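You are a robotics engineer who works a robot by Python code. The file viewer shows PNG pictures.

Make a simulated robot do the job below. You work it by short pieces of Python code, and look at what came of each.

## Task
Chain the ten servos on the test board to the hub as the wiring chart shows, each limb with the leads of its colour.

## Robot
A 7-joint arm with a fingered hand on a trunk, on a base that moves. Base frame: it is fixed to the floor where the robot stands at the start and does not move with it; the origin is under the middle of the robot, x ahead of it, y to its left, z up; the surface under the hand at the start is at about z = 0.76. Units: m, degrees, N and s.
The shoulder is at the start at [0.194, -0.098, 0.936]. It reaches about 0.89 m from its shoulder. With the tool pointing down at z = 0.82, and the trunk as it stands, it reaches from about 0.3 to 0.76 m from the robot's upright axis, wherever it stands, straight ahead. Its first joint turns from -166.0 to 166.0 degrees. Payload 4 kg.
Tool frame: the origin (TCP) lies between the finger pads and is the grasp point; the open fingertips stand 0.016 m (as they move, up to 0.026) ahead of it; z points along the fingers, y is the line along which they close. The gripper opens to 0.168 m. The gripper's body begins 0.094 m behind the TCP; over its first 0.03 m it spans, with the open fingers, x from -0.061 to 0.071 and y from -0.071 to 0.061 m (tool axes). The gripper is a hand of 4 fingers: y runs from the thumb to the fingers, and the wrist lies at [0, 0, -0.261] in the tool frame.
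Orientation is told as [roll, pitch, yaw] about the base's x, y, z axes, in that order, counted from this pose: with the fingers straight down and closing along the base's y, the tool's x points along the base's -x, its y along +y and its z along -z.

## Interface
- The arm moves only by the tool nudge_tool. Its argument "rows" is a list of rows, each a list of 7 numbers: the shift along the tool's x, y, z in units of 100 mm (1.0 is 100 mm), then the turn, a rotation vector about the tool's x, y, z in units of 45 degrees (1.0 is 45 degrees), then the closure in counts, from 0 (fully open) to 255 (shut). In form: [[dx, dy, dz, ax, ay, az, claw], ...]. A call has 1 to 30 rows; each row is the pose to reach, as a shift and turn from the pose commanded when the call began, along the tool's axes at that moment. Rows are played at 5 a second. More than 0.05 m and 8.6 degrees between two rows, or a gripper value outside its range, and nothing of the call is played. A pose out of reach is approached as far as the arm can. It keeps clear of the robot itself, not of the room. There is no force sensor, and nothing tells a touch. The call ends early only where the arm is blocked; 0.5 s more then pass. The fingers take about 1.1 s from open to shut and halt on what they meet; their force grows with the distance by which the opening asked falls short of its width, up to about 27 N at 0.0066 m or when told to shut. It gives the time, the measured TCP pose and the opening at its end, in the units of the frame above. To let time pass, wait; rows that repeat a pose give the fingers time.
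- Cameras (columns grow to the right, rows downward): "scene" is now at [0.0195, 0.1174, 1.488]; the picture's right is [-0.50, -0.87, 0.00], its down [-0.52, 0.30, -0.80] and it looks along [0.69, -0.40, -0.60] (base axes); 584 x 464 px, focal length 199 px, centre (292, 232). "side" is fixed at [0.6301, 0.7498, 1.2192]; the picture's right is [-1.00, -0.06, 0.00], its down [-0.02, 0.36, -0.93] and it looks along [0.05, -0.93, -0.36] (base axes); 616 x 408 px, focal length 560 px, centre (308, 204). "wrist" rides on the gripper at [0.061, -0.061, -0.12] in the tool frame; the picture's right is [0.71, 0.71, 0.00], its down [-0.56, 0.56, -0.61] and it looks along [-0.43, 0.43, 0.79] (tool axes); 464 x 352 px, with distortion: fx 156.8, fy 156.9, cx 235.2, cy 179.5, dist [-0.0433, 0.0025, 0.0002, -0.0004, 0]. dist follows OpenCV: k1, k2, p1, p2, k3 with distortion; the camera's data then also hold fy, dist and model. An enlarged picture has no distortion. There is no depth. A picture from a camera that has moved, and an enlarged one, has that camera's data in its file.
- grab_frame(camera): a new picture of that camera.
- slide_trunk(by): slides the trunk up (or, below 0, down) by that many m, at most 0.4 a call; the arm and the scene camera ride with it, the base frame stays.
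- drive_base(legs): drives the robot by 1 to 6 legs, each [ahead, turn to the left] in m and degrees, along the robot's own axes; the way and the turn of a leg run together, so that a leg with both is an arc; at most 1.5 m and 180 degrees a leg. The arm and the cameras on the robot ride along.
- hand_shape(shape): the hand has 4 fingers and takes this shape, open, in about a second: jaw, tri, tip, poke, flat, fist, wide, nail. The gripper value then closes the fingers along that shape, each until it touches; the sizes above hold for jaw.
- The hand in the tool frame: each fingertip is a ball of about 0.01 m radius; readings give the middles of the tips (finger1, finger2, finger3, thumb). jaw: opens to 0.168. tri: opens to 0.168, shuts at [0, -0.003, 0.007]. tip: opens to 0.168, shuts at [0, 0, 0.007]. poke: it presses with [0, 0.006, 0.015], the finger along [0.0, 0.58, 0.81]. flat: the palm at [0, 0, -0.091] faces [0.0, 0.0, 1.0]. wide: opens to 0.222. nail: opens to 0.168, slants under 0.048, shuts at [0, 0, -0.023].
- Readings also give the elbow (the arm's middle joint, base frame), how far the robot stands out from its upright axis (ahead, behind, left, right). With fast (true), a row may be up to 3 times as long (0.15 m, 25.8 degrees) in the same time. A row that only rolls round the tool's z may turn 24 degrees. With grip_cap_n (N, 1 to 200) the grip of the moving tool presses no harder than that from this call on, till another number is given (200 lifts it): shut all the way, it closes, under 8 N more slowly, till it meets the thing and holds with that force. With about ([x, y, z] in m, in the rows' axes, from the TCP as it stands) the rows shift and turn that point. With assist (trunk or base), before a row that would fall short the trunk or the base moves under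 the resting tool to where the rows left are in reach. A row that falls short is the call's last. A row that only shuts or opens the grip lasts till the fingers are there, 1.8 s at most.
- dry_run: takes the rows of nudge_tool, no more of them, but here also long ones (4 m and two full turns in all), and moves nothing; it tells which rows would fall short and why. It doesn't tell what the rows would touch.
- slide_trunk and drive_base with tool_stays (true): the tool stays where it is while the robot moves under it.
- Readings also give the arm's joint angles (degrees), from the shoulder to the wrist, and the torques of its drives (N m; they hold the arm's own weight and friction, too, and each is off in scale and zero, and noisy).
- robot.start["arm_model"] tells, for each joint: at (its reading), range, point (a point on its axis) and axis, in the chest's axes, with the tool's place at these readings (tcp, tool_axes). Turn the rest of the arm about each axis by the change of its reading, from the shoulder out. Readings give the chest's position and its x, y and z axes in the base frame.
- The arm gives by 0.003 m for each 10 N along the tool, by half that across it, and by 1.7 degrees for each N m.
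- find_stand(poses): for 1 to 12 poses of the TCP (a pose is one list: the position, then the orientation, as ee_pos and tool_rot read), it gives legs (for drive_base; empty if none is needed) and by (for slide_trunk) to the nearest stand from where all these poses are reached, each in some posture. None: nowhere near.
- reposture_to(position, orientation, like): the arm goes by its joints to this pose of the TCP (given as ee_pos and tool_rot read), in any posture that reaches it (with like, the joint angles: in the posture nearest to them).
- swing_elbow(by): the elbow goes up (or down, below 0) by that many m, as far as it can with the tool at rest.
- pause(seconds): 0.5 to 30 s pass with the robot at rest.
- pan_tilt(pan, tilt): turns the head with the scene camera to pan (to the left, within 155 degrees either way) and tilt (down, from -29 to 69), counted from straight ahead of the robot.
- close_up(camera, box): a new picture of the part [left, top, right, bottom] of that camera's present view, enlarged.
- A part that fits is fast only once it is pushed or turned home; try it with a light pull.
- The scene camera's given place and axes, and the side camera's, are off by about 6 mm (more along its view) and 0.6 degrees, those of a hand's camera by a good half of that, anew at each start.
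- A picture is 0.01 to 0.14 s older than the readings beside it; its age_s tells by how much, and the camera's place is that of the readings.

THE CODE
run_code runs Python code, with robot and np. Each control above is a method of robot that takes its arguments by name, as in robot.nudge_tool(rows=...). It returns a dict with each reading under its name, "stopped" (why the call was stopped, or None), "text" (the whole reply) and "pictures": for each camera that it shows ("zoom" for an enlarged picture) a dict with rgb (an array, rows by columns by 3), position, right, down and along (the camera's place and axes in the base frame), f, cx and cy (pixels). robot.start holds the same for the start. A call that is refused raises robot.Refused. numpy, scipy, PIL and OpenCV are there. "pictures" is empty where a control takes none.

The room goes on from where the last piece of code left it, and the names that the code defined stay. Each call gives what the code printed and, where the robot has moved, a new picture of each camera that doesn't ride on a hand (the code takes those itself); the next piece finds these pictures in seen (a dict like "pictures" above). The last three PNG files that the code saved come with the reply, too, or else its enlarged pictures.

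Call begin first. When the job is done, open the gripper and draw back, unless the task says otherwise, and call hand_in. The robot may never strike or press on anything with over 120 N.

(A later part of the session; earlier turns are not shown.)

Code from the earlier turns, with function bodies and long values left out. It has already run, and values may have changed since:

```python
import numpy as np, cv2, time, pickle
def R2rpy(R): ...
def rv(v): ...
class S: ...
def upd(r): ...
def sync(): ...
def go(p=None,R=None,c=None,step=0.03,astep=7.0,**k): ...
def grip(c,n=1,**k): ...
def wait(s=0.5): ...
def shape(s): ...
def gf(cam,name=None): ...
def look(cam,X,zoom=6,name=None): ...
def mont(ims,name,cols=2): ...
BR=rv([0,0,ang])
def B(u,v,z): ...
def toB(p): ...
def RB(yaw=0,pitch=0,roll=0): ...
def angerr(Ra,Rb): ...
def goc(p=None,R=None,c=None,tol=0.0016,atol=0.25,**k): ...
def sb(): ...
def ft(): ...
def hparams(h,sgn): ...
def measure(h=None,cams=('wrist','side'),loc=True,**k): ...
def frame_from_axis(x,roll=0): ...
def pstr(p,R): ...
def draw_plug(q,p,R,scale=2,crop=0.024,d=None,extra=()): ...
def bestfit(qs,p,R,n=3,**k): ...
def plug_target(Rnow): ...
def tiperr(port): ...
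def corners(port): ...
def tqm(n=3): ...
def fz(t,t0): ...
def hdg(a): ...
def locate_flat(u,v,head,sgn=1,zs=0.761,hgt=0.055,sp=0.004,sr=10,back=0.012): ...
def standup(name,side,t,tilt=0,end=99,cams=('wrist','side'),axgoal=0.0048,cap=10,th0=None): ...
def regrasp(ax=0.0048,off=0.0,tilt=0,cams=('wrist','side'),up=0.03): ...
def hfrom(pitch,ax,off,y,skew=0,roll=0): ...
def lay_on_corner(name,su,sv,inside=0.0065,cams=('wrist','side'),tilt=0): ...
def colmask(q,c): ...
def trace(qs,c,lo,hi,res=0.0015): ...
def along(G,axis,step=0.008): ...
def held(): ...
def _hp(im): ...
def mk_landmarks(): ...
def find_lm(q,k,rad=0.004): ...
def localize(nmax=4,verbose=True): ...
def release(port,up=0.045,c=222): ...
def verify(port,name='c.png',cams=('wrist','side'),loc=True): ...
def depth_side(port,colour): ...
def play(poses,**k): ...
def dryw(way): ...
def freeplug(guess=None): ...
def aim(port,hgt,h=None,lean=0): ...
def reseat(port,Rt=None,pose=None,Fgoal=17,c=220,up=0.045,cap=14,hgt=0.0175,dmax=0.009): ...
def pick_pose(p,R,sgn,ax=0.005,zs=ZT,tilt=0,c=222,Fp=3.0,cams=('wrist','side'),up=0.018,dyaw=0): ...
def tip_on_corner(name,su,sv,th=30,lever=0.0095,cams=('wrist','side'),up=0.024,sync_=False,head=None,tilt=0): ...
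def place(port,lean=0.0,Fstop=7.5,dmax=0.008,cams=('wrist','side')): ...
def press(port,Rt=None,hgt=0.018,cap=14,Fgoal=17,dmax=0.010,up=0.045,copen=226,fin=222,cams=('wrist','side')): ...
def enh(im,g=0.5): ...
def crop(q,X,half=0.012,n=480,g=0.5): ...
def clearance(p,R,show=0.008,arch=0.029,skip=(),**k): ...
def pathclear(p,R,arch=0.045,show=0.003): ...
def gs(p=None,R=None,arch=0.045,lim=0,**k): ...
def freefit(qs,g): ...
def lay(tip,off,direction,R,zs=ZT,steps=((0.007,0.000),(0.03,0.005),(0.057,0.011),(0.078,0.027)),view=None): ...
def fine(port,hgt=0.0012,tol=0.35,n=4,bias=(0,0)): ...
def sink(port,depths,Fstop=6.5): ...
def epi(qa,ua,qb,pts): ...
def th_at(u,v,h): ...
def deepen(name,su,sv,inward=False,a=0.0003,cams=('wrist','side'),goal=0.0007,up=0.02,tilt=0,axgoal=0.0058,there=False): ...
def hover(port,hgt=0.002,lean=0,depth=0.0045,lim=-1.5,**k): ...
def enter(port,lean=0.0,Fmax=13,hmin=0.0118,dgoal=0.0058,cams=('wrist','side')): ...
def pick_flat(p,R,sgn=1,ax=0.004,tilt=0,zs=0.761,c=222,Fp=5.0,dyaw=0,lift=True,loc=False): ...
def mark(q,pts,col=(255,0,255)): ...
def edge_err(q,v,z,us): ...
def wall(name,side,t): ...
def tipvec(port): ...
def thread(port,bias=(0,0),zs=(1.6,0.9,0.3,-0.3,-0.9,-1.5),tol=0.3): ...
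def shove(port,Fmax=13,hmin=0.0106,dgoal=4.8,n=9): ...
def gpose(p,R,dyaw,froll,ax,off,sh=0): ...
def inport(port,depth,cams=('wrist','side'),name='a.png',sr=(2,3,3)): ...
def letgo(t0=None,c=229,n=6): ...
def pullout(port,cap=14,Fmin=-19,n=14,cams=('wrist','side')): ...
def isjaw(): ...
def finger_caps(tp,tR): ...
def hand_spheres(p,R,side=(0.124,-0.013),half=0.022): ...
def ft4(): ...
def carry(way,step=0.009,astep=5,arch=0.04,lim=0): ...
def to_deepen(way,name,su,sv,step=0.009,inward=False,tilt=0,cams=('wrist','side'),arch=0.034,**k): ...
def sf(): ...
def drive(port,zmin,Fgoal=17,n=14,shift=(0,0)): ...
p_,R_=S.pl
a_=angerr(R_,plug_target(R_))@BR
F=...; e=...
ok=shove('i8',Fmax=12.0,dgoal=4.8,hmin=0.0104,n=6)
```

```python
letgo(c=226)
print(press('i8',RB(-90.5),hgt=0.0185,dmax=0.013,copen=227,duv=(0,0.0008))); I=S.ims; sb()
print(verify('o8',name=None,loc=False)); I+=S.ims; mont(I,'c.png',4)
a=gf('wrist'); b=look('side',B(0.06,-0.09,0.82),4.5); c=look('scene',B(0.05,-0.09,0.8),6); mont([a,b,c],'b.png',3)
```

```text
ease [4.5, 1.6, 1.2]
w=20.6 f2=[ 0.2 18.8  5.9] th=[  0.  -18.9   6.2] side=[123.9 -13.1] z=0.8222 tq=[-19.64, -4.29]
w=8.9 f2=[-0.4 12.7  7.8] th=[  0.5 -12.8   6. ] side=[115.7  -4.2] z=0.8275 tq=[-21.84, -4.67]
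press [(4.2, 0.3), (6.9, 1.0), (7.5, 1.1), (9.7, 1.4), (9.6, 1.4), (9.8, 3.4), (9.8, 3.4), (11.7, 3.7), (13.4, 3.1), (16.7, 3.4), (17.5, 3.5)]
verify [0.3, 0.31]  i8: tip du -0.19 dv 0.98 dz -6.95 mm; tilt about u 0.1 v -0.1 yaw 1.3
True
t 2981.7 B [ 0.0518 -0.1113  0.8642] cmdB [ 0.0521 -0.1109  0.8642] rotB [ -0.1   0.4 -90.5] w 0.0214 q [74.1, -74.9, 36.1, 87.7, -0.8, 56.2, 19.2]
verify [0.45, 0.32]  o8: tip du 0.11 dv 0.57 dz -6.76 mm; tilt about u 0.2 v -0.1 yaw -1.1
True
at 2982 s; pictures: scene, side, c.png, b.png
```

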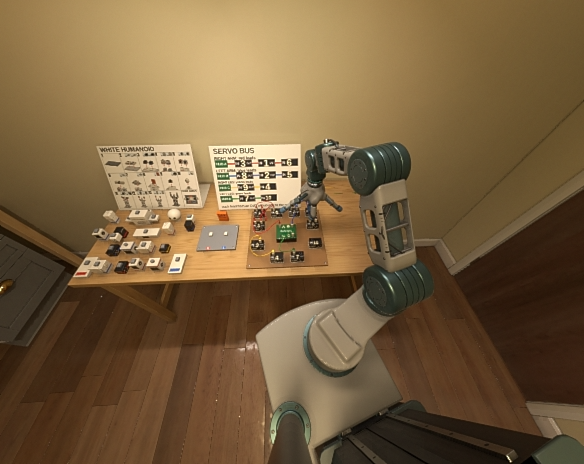

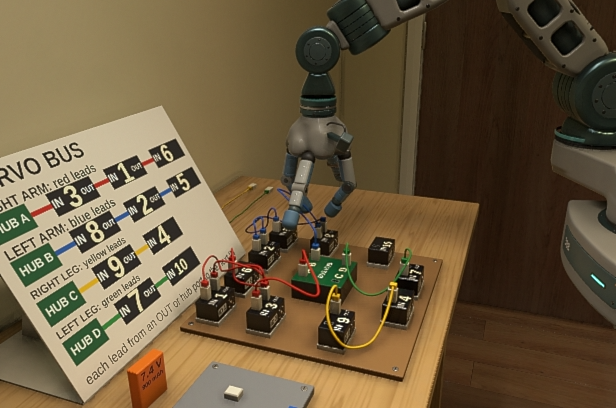

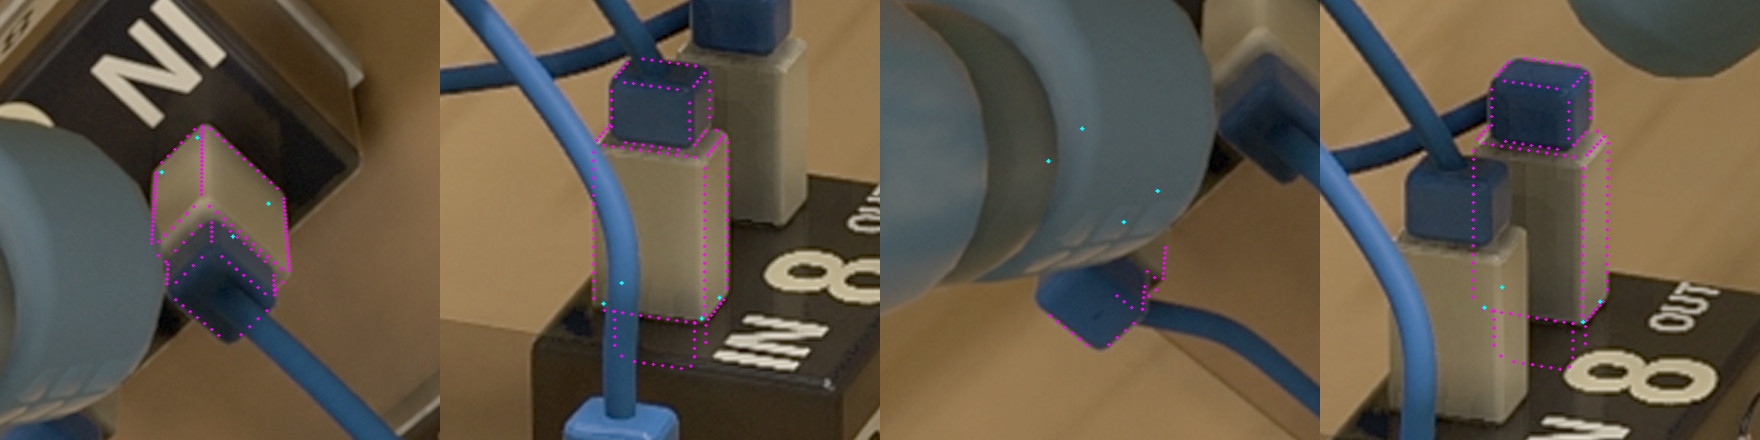

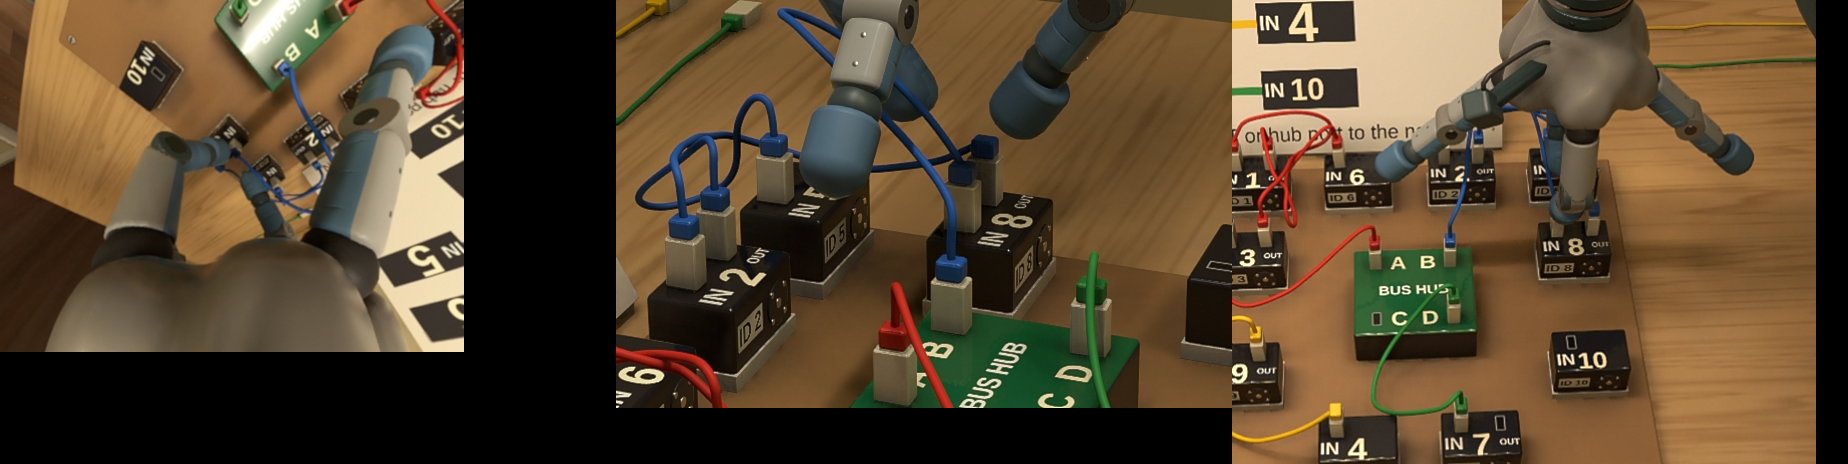

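```python
go(S.cp+BR@[-0.012,-0.015,0.002],step=0.003); wait(0.5); I=[look('side',B(0.06,-0.09,0.84),4.5)]
go(S.cp+BR@[-0.04,-0.02,0.012],step=0.005); wait(1); I+=[look('side',B(0.06,-0.09,0.84),4.5),look('scene',B(0.05,-0.09,0.8),6)]; mont(I,'b.png',3); sb()
```

```text
t 2987.5 B [-0.0007 -0.1458  0.8785] cmdB [ 0.0001 -0.1459  0.8782] rotB [  0.    0.4 -90.3] w 0.0214 q [81.6, -80.6, 27.2, 99.4, -0.7, 53.5, 17.4]
at 2988 s; pictures: scene, side, b.png
```

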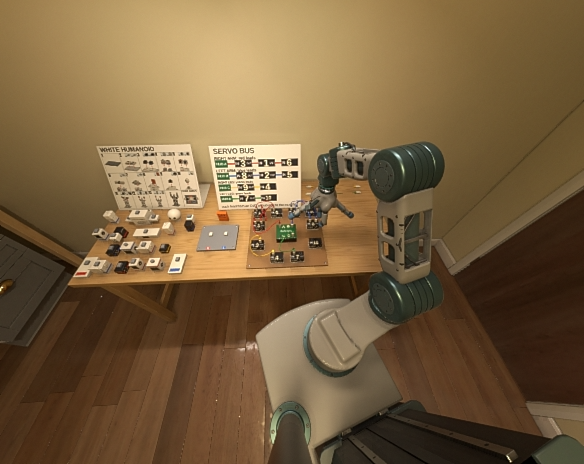

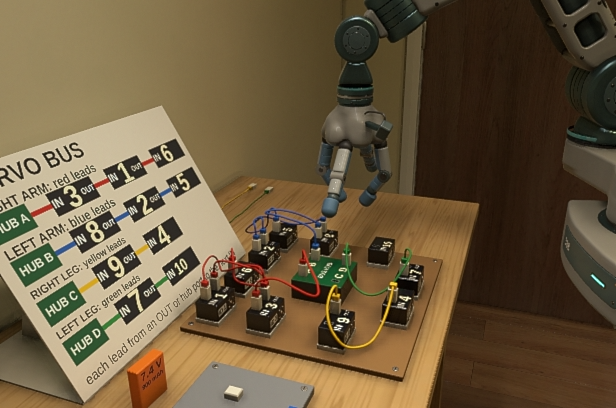

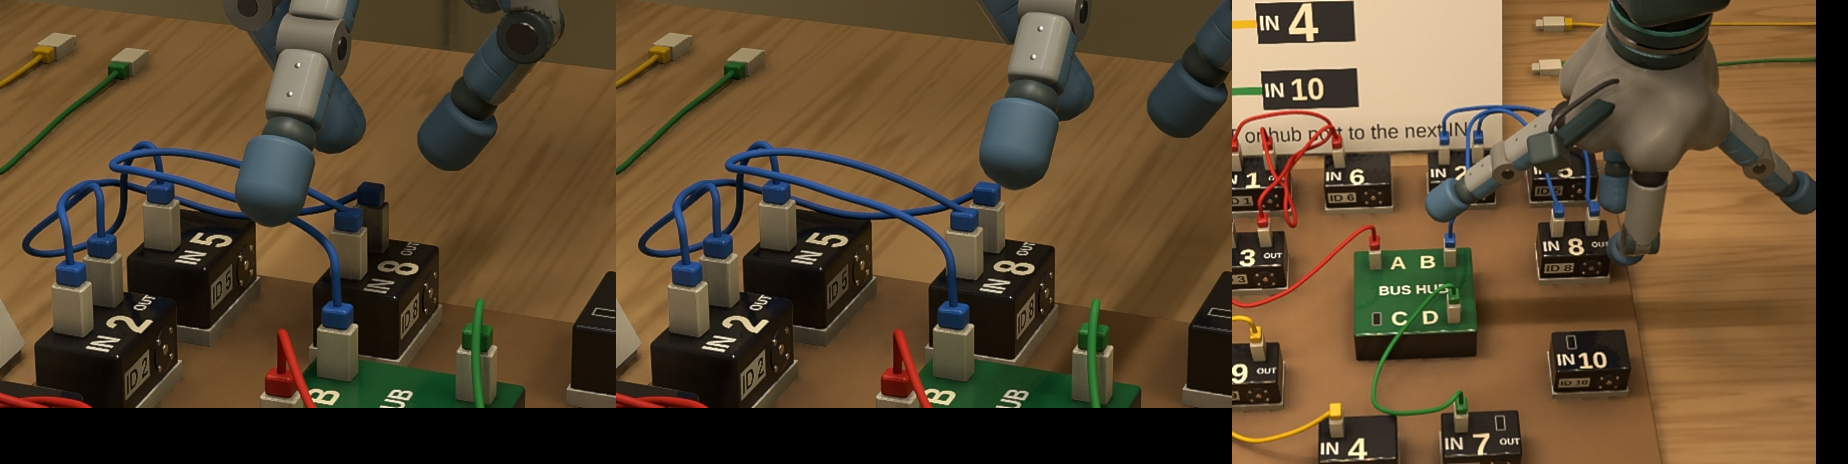

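```python
carry([(B(0.0,-0.2,0.92),RB(-90)),(B(0.08,-0.33,0.92),RB(-90))],step=0.015)
for k in ('robot x, y, heading','stands out','chest position','trunk travel left (down, up)'): print(k,S.r[k])
print(toB(np.r_[S.r['robot x, y, heading'][:2],0]))
Rr=BR@rv([0,12,0])@BR.T
def pose6(p,R): return list(map(float,np.r_[p,R2rpy(R)]))
print(robot.find_stand(poses=[pose6(B(0.284,-0.405,0.777),RB(-90)),pose6(B(0.232,-0.40,0.785),RB(0,12))])['text'][:400])
c=look('scene',B(0.25,-0.28,0.77),5); b=look('side',B(0.28,-0.3,0.77),5); a=gf('wrist'); mont([a,b,c],'b.png',3); sb()
```

```text
robot x, y, heading [0.1184, 0.004, -0.3]
stands out [0.579, 0.255, 0.267, 0.504]
chest position [0.1196, 0.0005, 1.059]
trunk travel left (down, up) [-0.545, 0.045]
[-0.5179 -0.1269  0.    ]
legs: [[0.0, -26.6], [0.1677, 0.0], [0.0, 41.6]]
by: 0.0
t 2991.1 B [ 0.0806 -0.332   0.9186] cmdB [ 0.08 -0.33  0.92] rotB [ -0.2   0.5 -90. ] w 0.0214 q [80.3, -53.7, 37.6, 72.9, -1.6, 69.9, -7.8]
at 2991 s; pictures: scene, side, b.png
```

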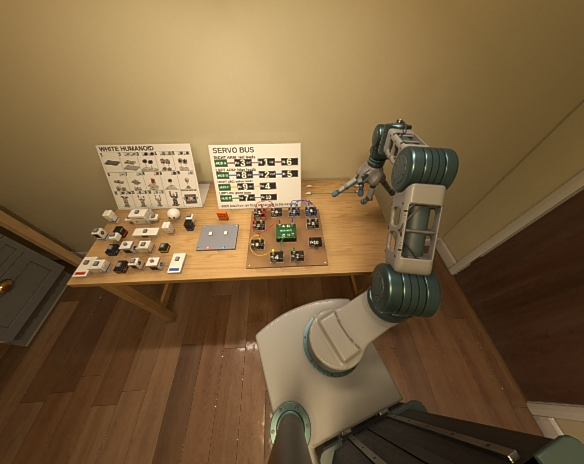

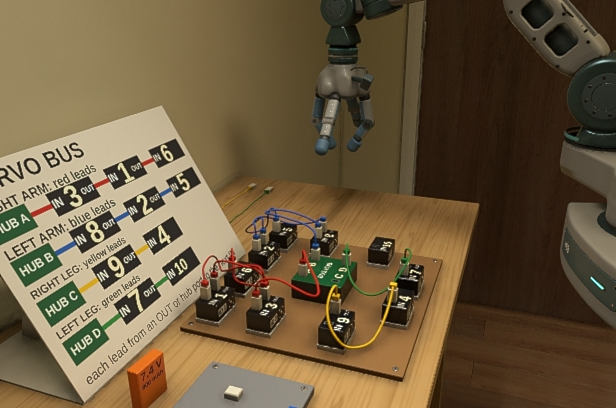

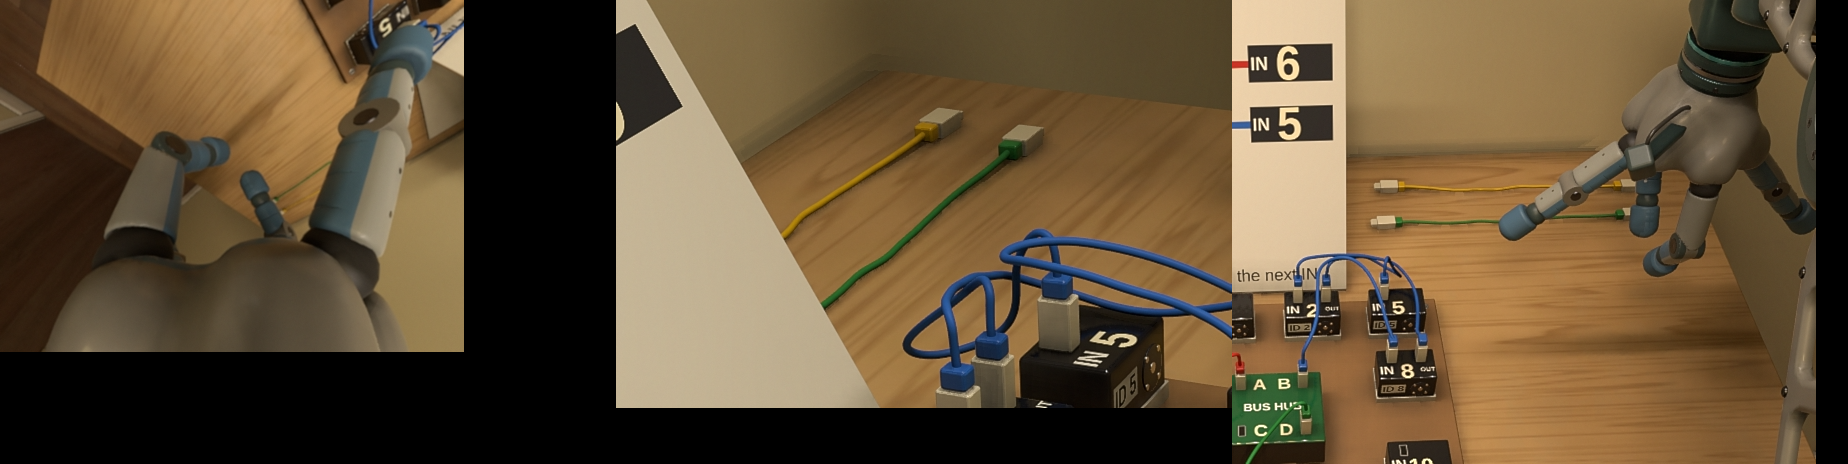

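```python
r=upd(robot.drive_base(legs=[[0.076,0]])); print(r['stopped'],r['robot x, y, heading'],toB(np.r_[r['robot x, y, heading'][:2],0])); wait(0.5); sync(); S.corr=None; sb()
for t in (0,2,4,7):
    print('green',t,dryw([(B(0.284,-0.405,0.777),RB(-90,-t))])[:160].replace('\n',' '))
for t in (8,12):
    print('yellow',t,dryw([(B(0.332,-0.414,0.777),RB(-90,-t))])[:160].replace('\n',' '))
print((BR.T@RB(-90,-7))[:,2])
```

```text
None [0.1966, -0.0017, -0.3] [-0.4415 -0.1089  0.    ]
t 2992.9 B [ 0.1547 -0.3096  0.92  ] cmdB [ 0.1547 -0.3096  0.92  ] rotB [ -0.1   0.4 -90.1] w 0.0216 q [80.4, -53.9, 37.4, 73.1, -1.3, 69.7, -7.9]
green 0 would fall short: row 1 (row 1: the arm can't take that pose from this posture; short by 0.023 m and 0.0 degrees; no clear posture reaches the last pose from he
green 2 would fall short: row 1 (row 1: the arm can't take that pose from this posture; short by 0.012 m and 0.0 degrees; no clear posture reaches the last pose from he
green 4 every row is in reach 
green 7 every row is in reach 
yellow 8 would fall short: row 1 (row 1: the arm can't take that pose from this posture; short by 0.047 m and 1.0 degrees; no clear posture reaches the last pose from he
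yellow 12 would fall short: row 1 (row 1: the arm can't take that pose from this posture; short by 0.027 m and 1.0 degrees; no clear posture reaches the last pose from he
[ 0.1219 -0.     -0.9925]
at 2993 s; pictures: scene, side
```

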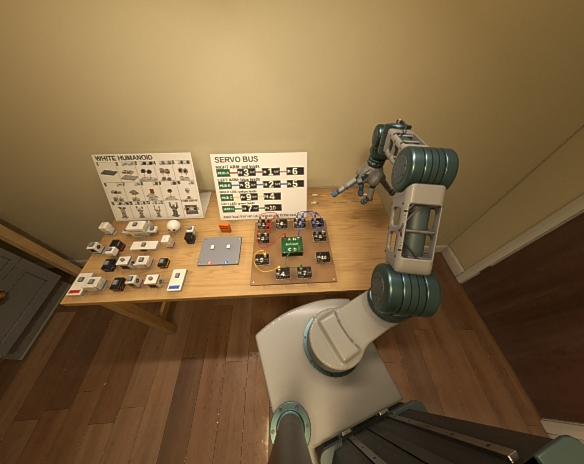

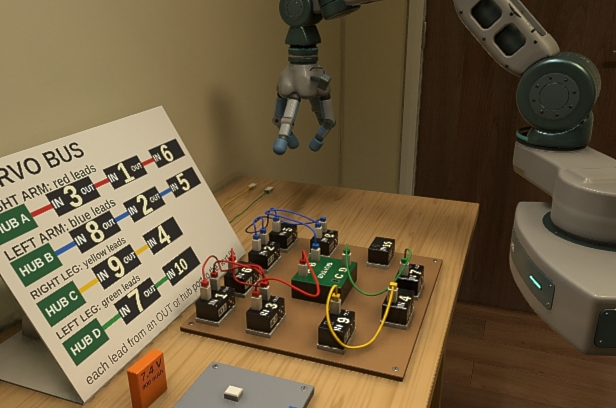

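```python
go(B(0.16,-0.37,0.88),RB(-180),step=0.012,astep=6); shape('wide'); wait(0.5); print(ft4()); sb()
a=gf('wrist'); X=B(0.3,-0.41,0.765); a2=look('wrist',X,3); b=look('side',X,6); mont([a,a2,b],'a.png',3)
S.blue=False; out={}
for col,(u,v) in (('green',(0.284,-0.409)),('yellow',(0.332,-0.418))):
    S.colour=col; pp=B(u,v,0.765); q=look('wrist',pp,6); q['caps']=[]; q['blue']=False
    p,R,sc=bestfit([q],pp,frame_from_axis(hdg(-90)),n=3,sp=(0.005,0.005,0.0001),sr=(0.5,0.5,6)); print(col,pstr(p,R),sc); out[col]=(p,R,draw_plug(q,p,R))
mont([o[2] for o in out.values()],'b.png')
```

```text
w=220.7 [[122.1, -0.5, -11.8], [0.6, 121.2, -11.0], [-121.9, 0.6, -10.7], [-0.2, -120.2, -11.0]]
t 2997.7 B [ 0.1589 -0.37    0.8787] cmdB [ 0.16 -0.37  0.88] rotB [   0.    -0.2 -179.7] w 0.2207 q [74.3, -39.9, 41.7, 74.1, 0.1, 64.3, 72.5]
green B [ 0.283  -0.4051  0.765 ] heading -89.4 down -0.1 roll 0.1 wide [1.    0.011 0.002] [0.45]
yellow B [ 0.3309 -0.4142  0.765 ] heading -92.0 down 0.2 roll 0.1 wide [ 0.999 -0.035  0.002] [0.42]
at 2998 s; pictures: scene, side, a.png, b.png
```

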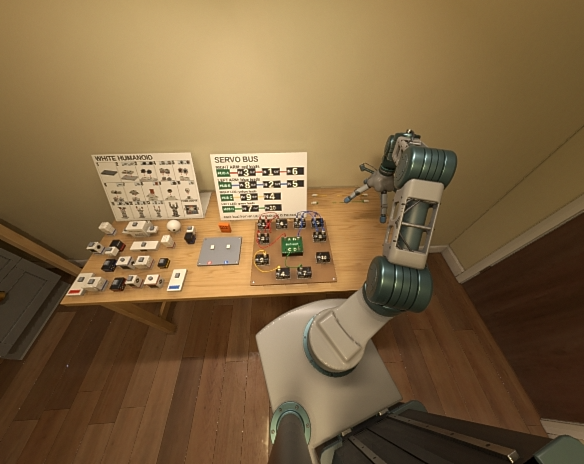

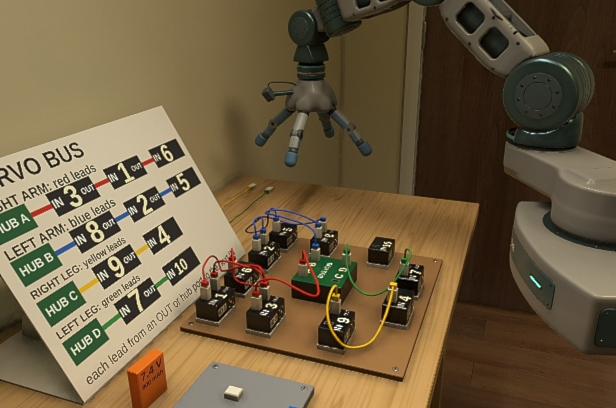

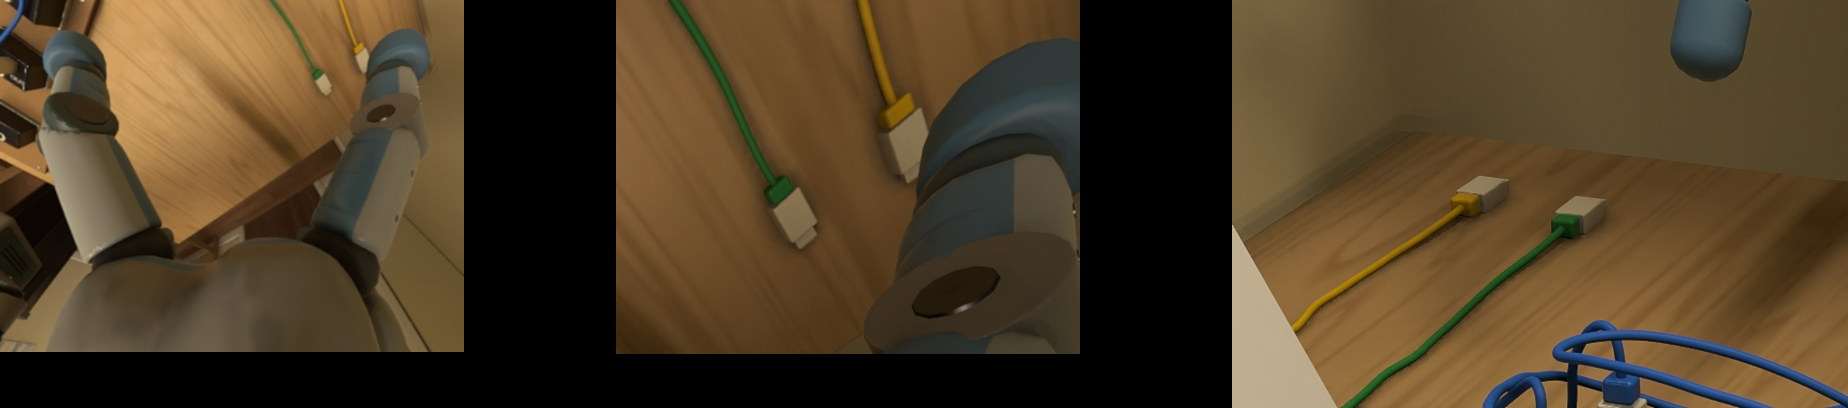

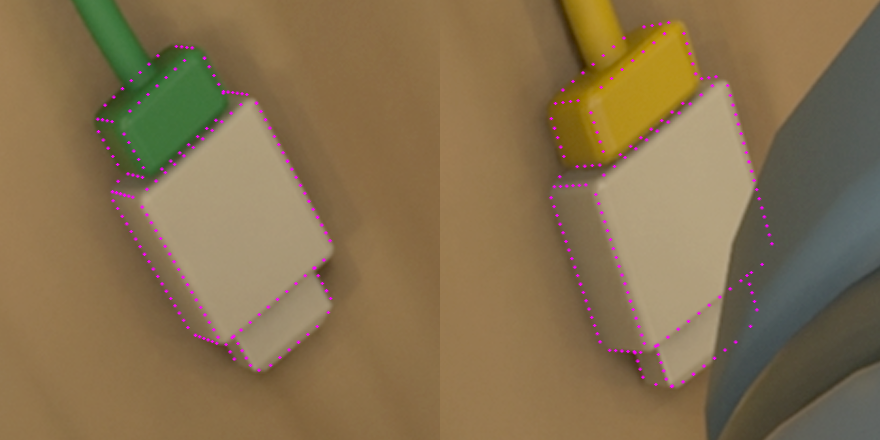

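```python
Rt=RB(-180); FT=np.array([0.122,0,-0.011])
def at(u,v,dz=0.0008): return B(u,v,0.761+0.0105+dz)-Rt@FT
def seeplug(col,p,R,sp=0.006,sr=25):
    S.colour=col; S.corr=None; q=look('wrist',p,4); q['caps']=[]; q['blue']=False
    qs=[q]; p,R,sc=bestfit(qs,p,R,n=3,sp=(sp,sp,0.0001),sr=(0.5,0.5,sr)); print(col,pstr(p,R),sc); return p,R,draw_plug(q,p,R)
print(dryw([(at(0.307,-0.402,0.03),Rt),(at(0.307,-0.402),Rt)]))
goc(at(0.307,-0.402,0.03),Rt,step=0.01); t0=tqm(2); goc(at(0.307,-0.402,0.004),Rt,step=0.004); go(at(0.307,-0.402),step=0.002); print(fz(tqm(1),t0))
p,R,_=out['green']; I=[look('side',p,6)]
go(at(0.287,-0.402),step=0.002); wait(0.5); p,R,im=seeplug('green',p-BR[:,0]*0.012,R); I+=[im,look('side',p,6)]; mont(I,'a.png',3)
```

```text
every row is in reach

-0.8
green B [ 0.2714 -0.4052  0.765 ] heading -96.2 down -0.0 roll 0.2 wide [ 0.994 -0.108  0.004] [0.36]
at 3010 s; pictures: scene, side, a.png
```

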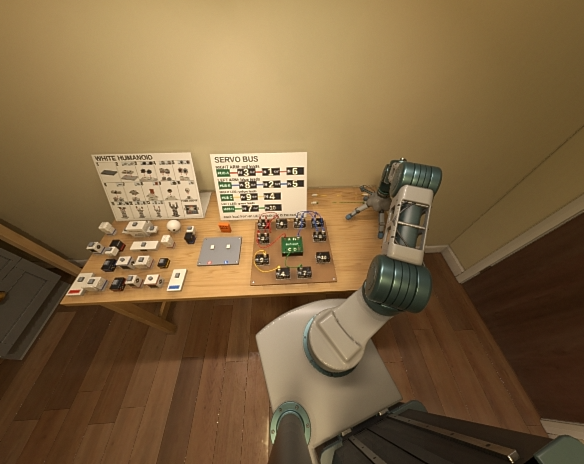

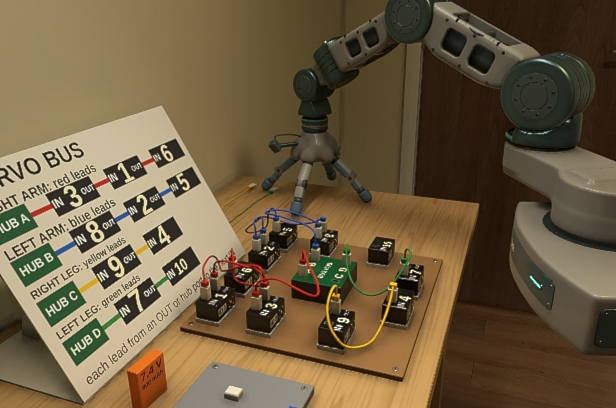

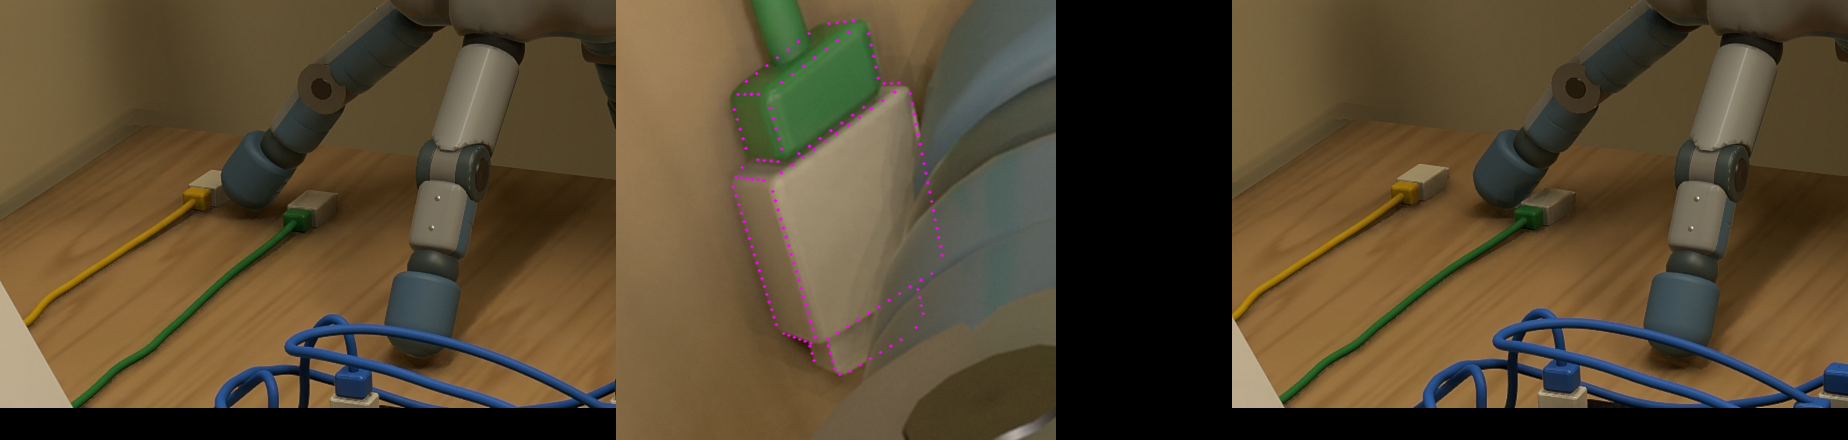

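```python
I=[]
for uu in (0.267,0.245):
    go(at(uu,-0.401),step=0.003); wait(0.5); p,R,im=seeplug('green',p-BR[:,0]*0.02,R,sr=12); I+=[im]
I+=[look('side',p,5)]; mont(I,'a.png',3); pg,Rg=p,R
```

```text
green B [ 0.2495 -0.4022  0.765 ] heading -103.8 down -0.2 roll 0.4 wide [ 0.971 -0.238  0.007] [0.39]
green B [ 0.2303 -0.3982  0.765 ] heading -112.0 down -0.8 roll 0.5 wide [ 0.927 -0.375  0.008] [0.47]
at 3015 s; pictures: scene, side, a.png
```

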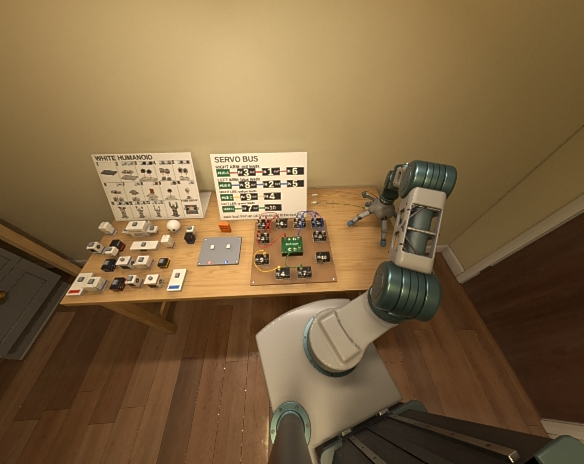

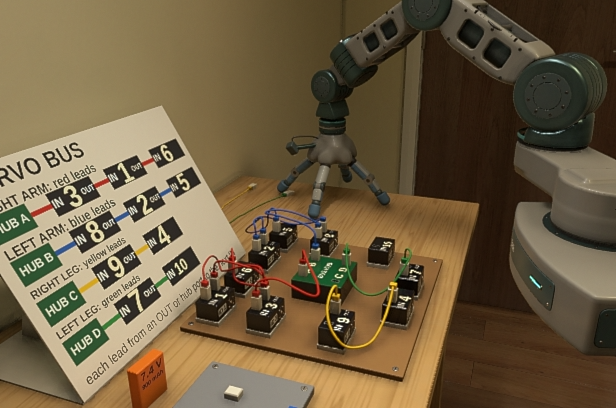

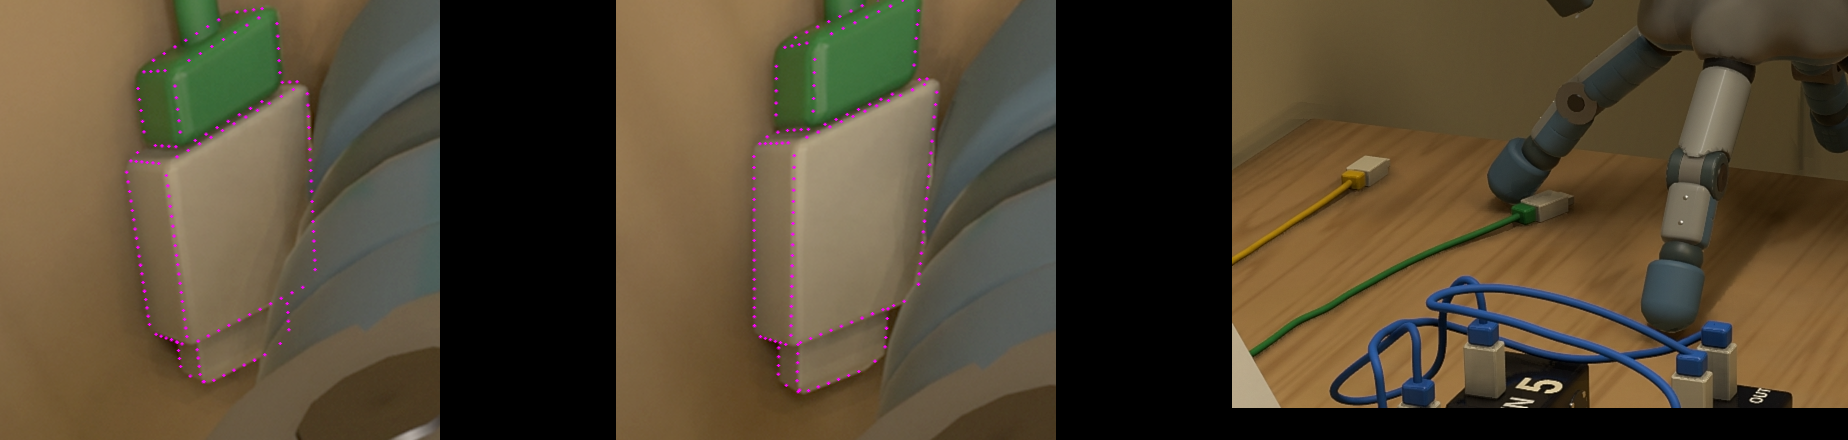

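```python
go(S.cp+BR@[0.006,0,0],step=0.003); go(S.cp+[0,0,0.10],step=0.012); shape('tip'); grip(212); wait(0.5)
S.colour='green'; S.blue=False
go(B(0.2,-0.39,0.86),RB(-112),step=0.012,astep=6)
u,v,_=toB(pg); print(dryw([(B(u,v,0.777),RB(-112)),(B(0.16,-0.435,0.783),RB(-140)),(B(-0.15,-0.45,0.783),RB(-176))]))
p,R=locate_flat(u,v,-112,-1,0.761,0.05,sp=0.004); sb()
```

```text
every row is in reach

found B [ 0.2298 -0.3985  0.765 ] heading -111.9 down -0.1 roll 0.1 wide [ 0.928 -0.372  0.001] [0.42] [(0.0, 0.0, -0.0), (0.0, 0.0, -0.0)]
t 3029.0 B [ 0.235  -0.4094  0.8107] cmdB [ 0.2349 -0.4091  0.811 ] rotB [  -0.2    0.  -111.8] w 0.0296 q [61.6, -22.1, 67.8, 39.8, -0.2, 72.5, -0.2]
at 3029 s; pictures: scene, side, a.png
```

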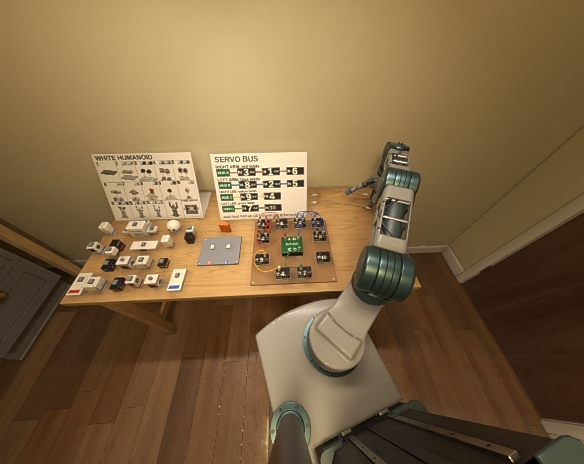

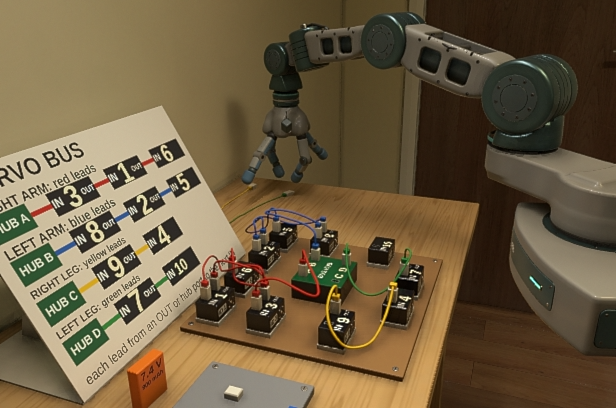

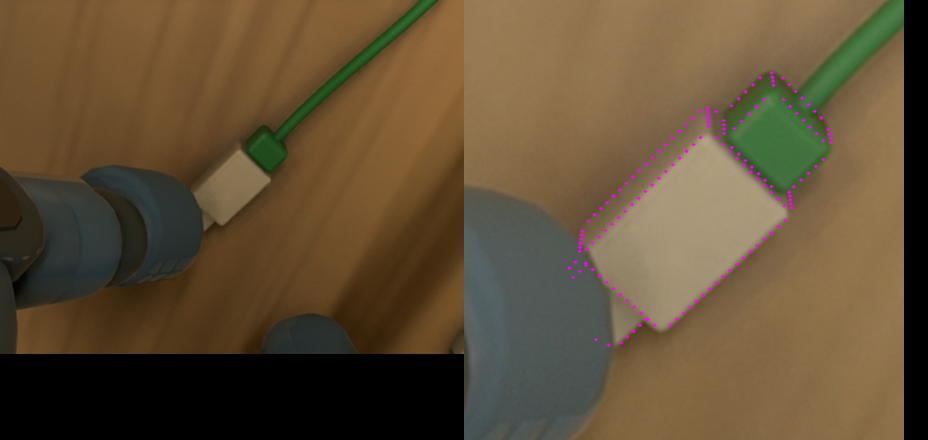

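```python
ok=pick_flat(p,R,-1,ax=0.003,zs=0.761,Fp=7,lift=False); print(ok)
z=S.g[2]+0.007
way=[(B(0.229,-0.399,z),RB(-112)),(B(0.19,-0.43,z),RB(-124)),(B(0.12,-0.445,z),RB(-141)),(B(0.02,-0.448,z),RB(-157)),(B(-0.125,-0.448,z),RB(-170))]
carry(way,step=0.011,lim=-1); print(ft())
go(S.cp-[0,0,0.0035],step=0.002); grip(212); wait(0.5); go(S.cp+[0,0,0.08],step=0.008)
b=look('side',B(0.05,-0.38,0.77),2.5); c=look('scene',B(0.08,-0.35,0.77),4); mont([b,c],'b.png'); sb()
```

```text
{}
seen B [ 0.2302 -0.3966  0.765 ] heading -111.5 down -0.3 roll 0.1 wide [ 0.93  -0.367  0.002] [0.44] [(0.0, 0.0, -0.0)]
down -0.0034 6.2 w=21.6 f2=[-0.8 20.1  6.9] th=[  0.5 -19.7   7. ] side=[125.2 -13.2] z=0.7777 tq=[-23.2, -4.16]
w=8.5 f2=[-0.2 14.   7.1] th=[  0.2 -14.4   7. ] side=[114.3  -6.2] z=0.7782 tq=[-23.33, -3.97]
w=7.7 f2=[-0.2 14.   7.1] th=[  0.2 -14.4   7. ] side=[112.7  -3.5] z=0.7797 tq=[-26.55, -5.33]
{'pitch': -2.4, 'ax': 0.0035, 'off': 0.0067, 'y': -0.0001} skew -1.3 roll 0.0 [0.42] [(0.0, 0.1, -0.0)]
True
w=7.6 f2=[-0.2 14.   7.1] th=[  0.2 -14.4   7. ] side=[110.6  -4.3] z=0.7815 tq=[-16.11, -3.73]
t 3053.3 B [-0.1257 -0.4498  0.8575] cmdB [-0.125  -0.448   0.8576] rotB [   0.1    0.1 -169.6] w 0.0271 q [110.0, -56.4, 15.3, 120.8, -0.1, 43.6, 43.5]
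at 3053 s; pictures: scene, side, a.png, b.png
```

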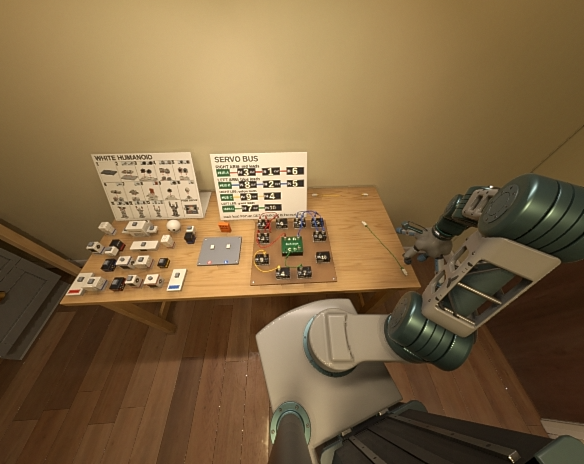

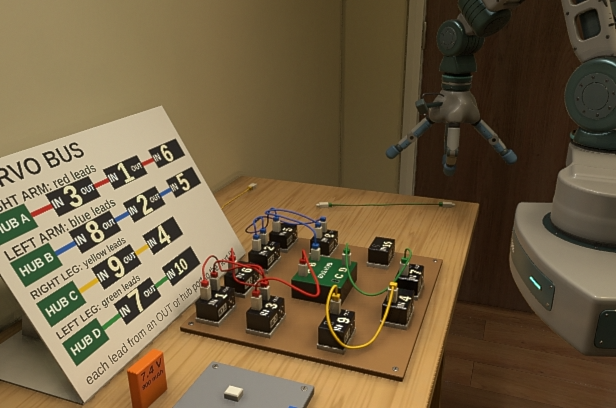

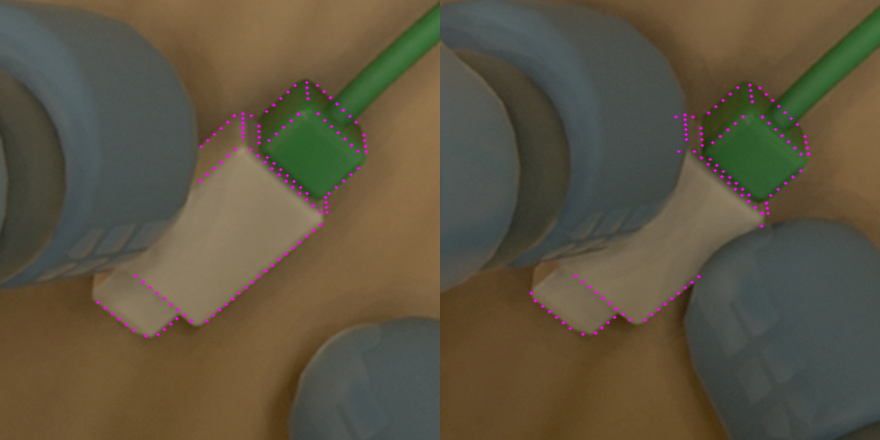

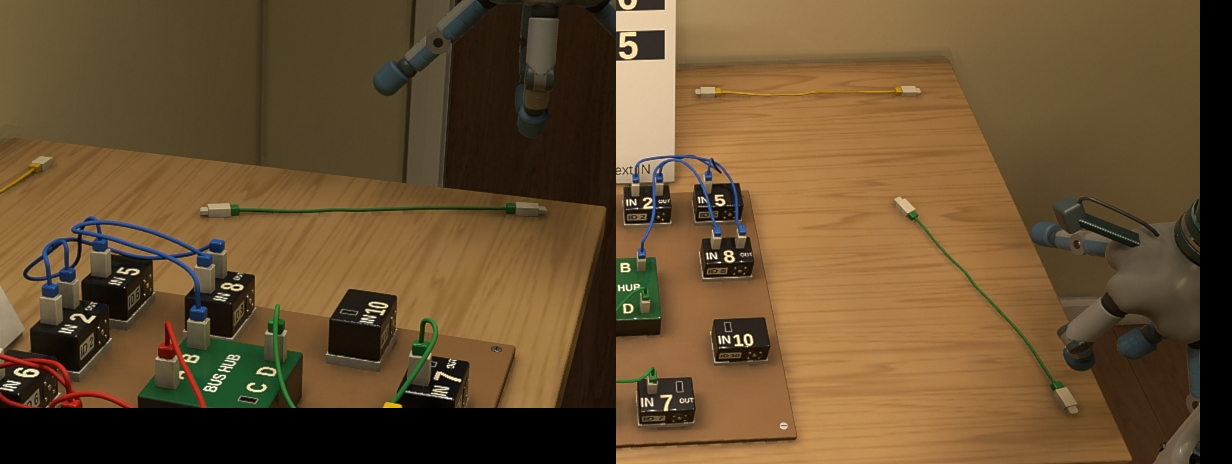

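```python
Rt=RB(-180)
go(B(0.10,-0.41,0.87),Rt,step=0.02); shape('wide'); wait(0.5)
print(dryw([(at(0.355,-0.411,0.03),Rt),(at(0.355,-0.411),Rt)]))
goc(at(0.355,-0.411,0.03),Rt,step=0.012); t0=tqm(2); goc(at(0.355,-0.411,0.004),Rt,step=0.004); go(at(0.355,-0.411),step=0.002); print(fz(tqm(1),t0))
p,R,_=out['yellow']; I=[look('side',p,6)]
go(at(0.325,-0.4105),step=0.003); wait(0.5); p,R,im=seeplug('yellow',p-BR[:,0]*0.022,R,sr=15); I+=[im,look('side',p,4)]; mont(I,'a.png',3)
```

```text
every row is in reach

-0.4
yellow B [ 0.3098 -0.4132  0.765 ] heading -101.4 down -0.1 roll 0.2 wide [ 0.98  -0.198  0.003] [0.39]
at 3070 s; pictures: scene, side, a.png
```

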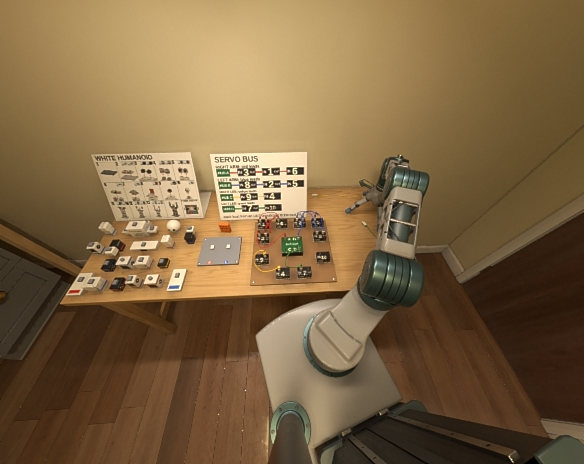

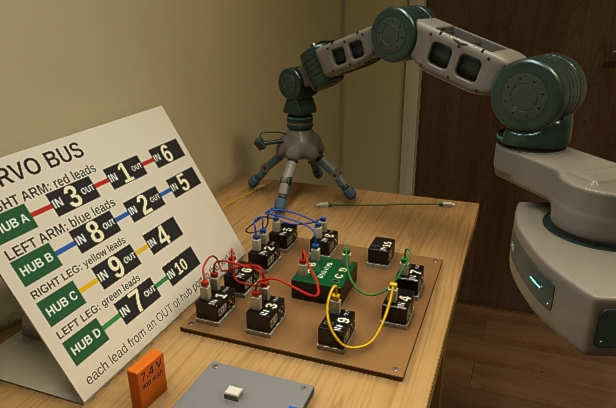

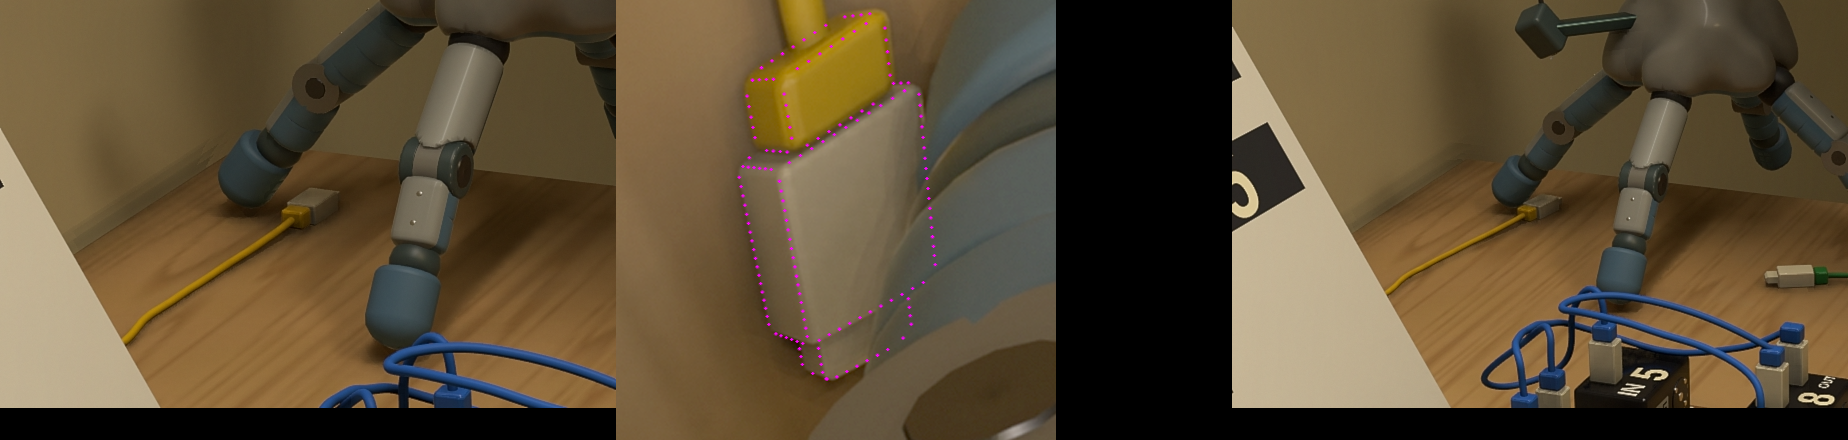

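```python
Rt=RB(-180,3); I=[]
for i in range(4):
    n=np.cross([0,0,1.],R[:,0]); n=n*np.sign(n@BR[:,0]); n[2]=0   # toward the finger
    tgt=p-R[:,0]*0.003+n*0.0155-n*0.019; u,v,_=toB(tgt)
    go(at(u,v),Rt,step=0.003); wait(0.5); p,R,im=seeplug('yellow',p-n*0.019,R,sr=12); I+=[im]
    if toB(p)[0]<0.243: break
I+=[look('side',p,4)]; mont(I,'a.png',3); py,Ry=p,R
```

```text
yellow B [ 0.2918 -0.4096  0.7651] heading -109.7 down -0.7 roll 0.3 wide [ 0.942 -0.336  0.005] [0.42]
yellow B [ 0.273  -0.4018  0.7651] heading -118.4 down -0.8 roll 0.6 wide [ 0.88  -0.475  0.01 ] [0.49]
yellow B [ 0.2571 -0.3943  0.7652] heading -127.1 down -1.3 roll 0.8 wide [ 0.798 -0.603  0.014] [0.5]
yellow B [ 0.2417 -0.3824  0.7652] heading -135.6 down -1.2 roll 1.1 wide [ 0.7   -0.714  0.018] [0.59]
at 3079 s; pictures: scene, side, a.png
```

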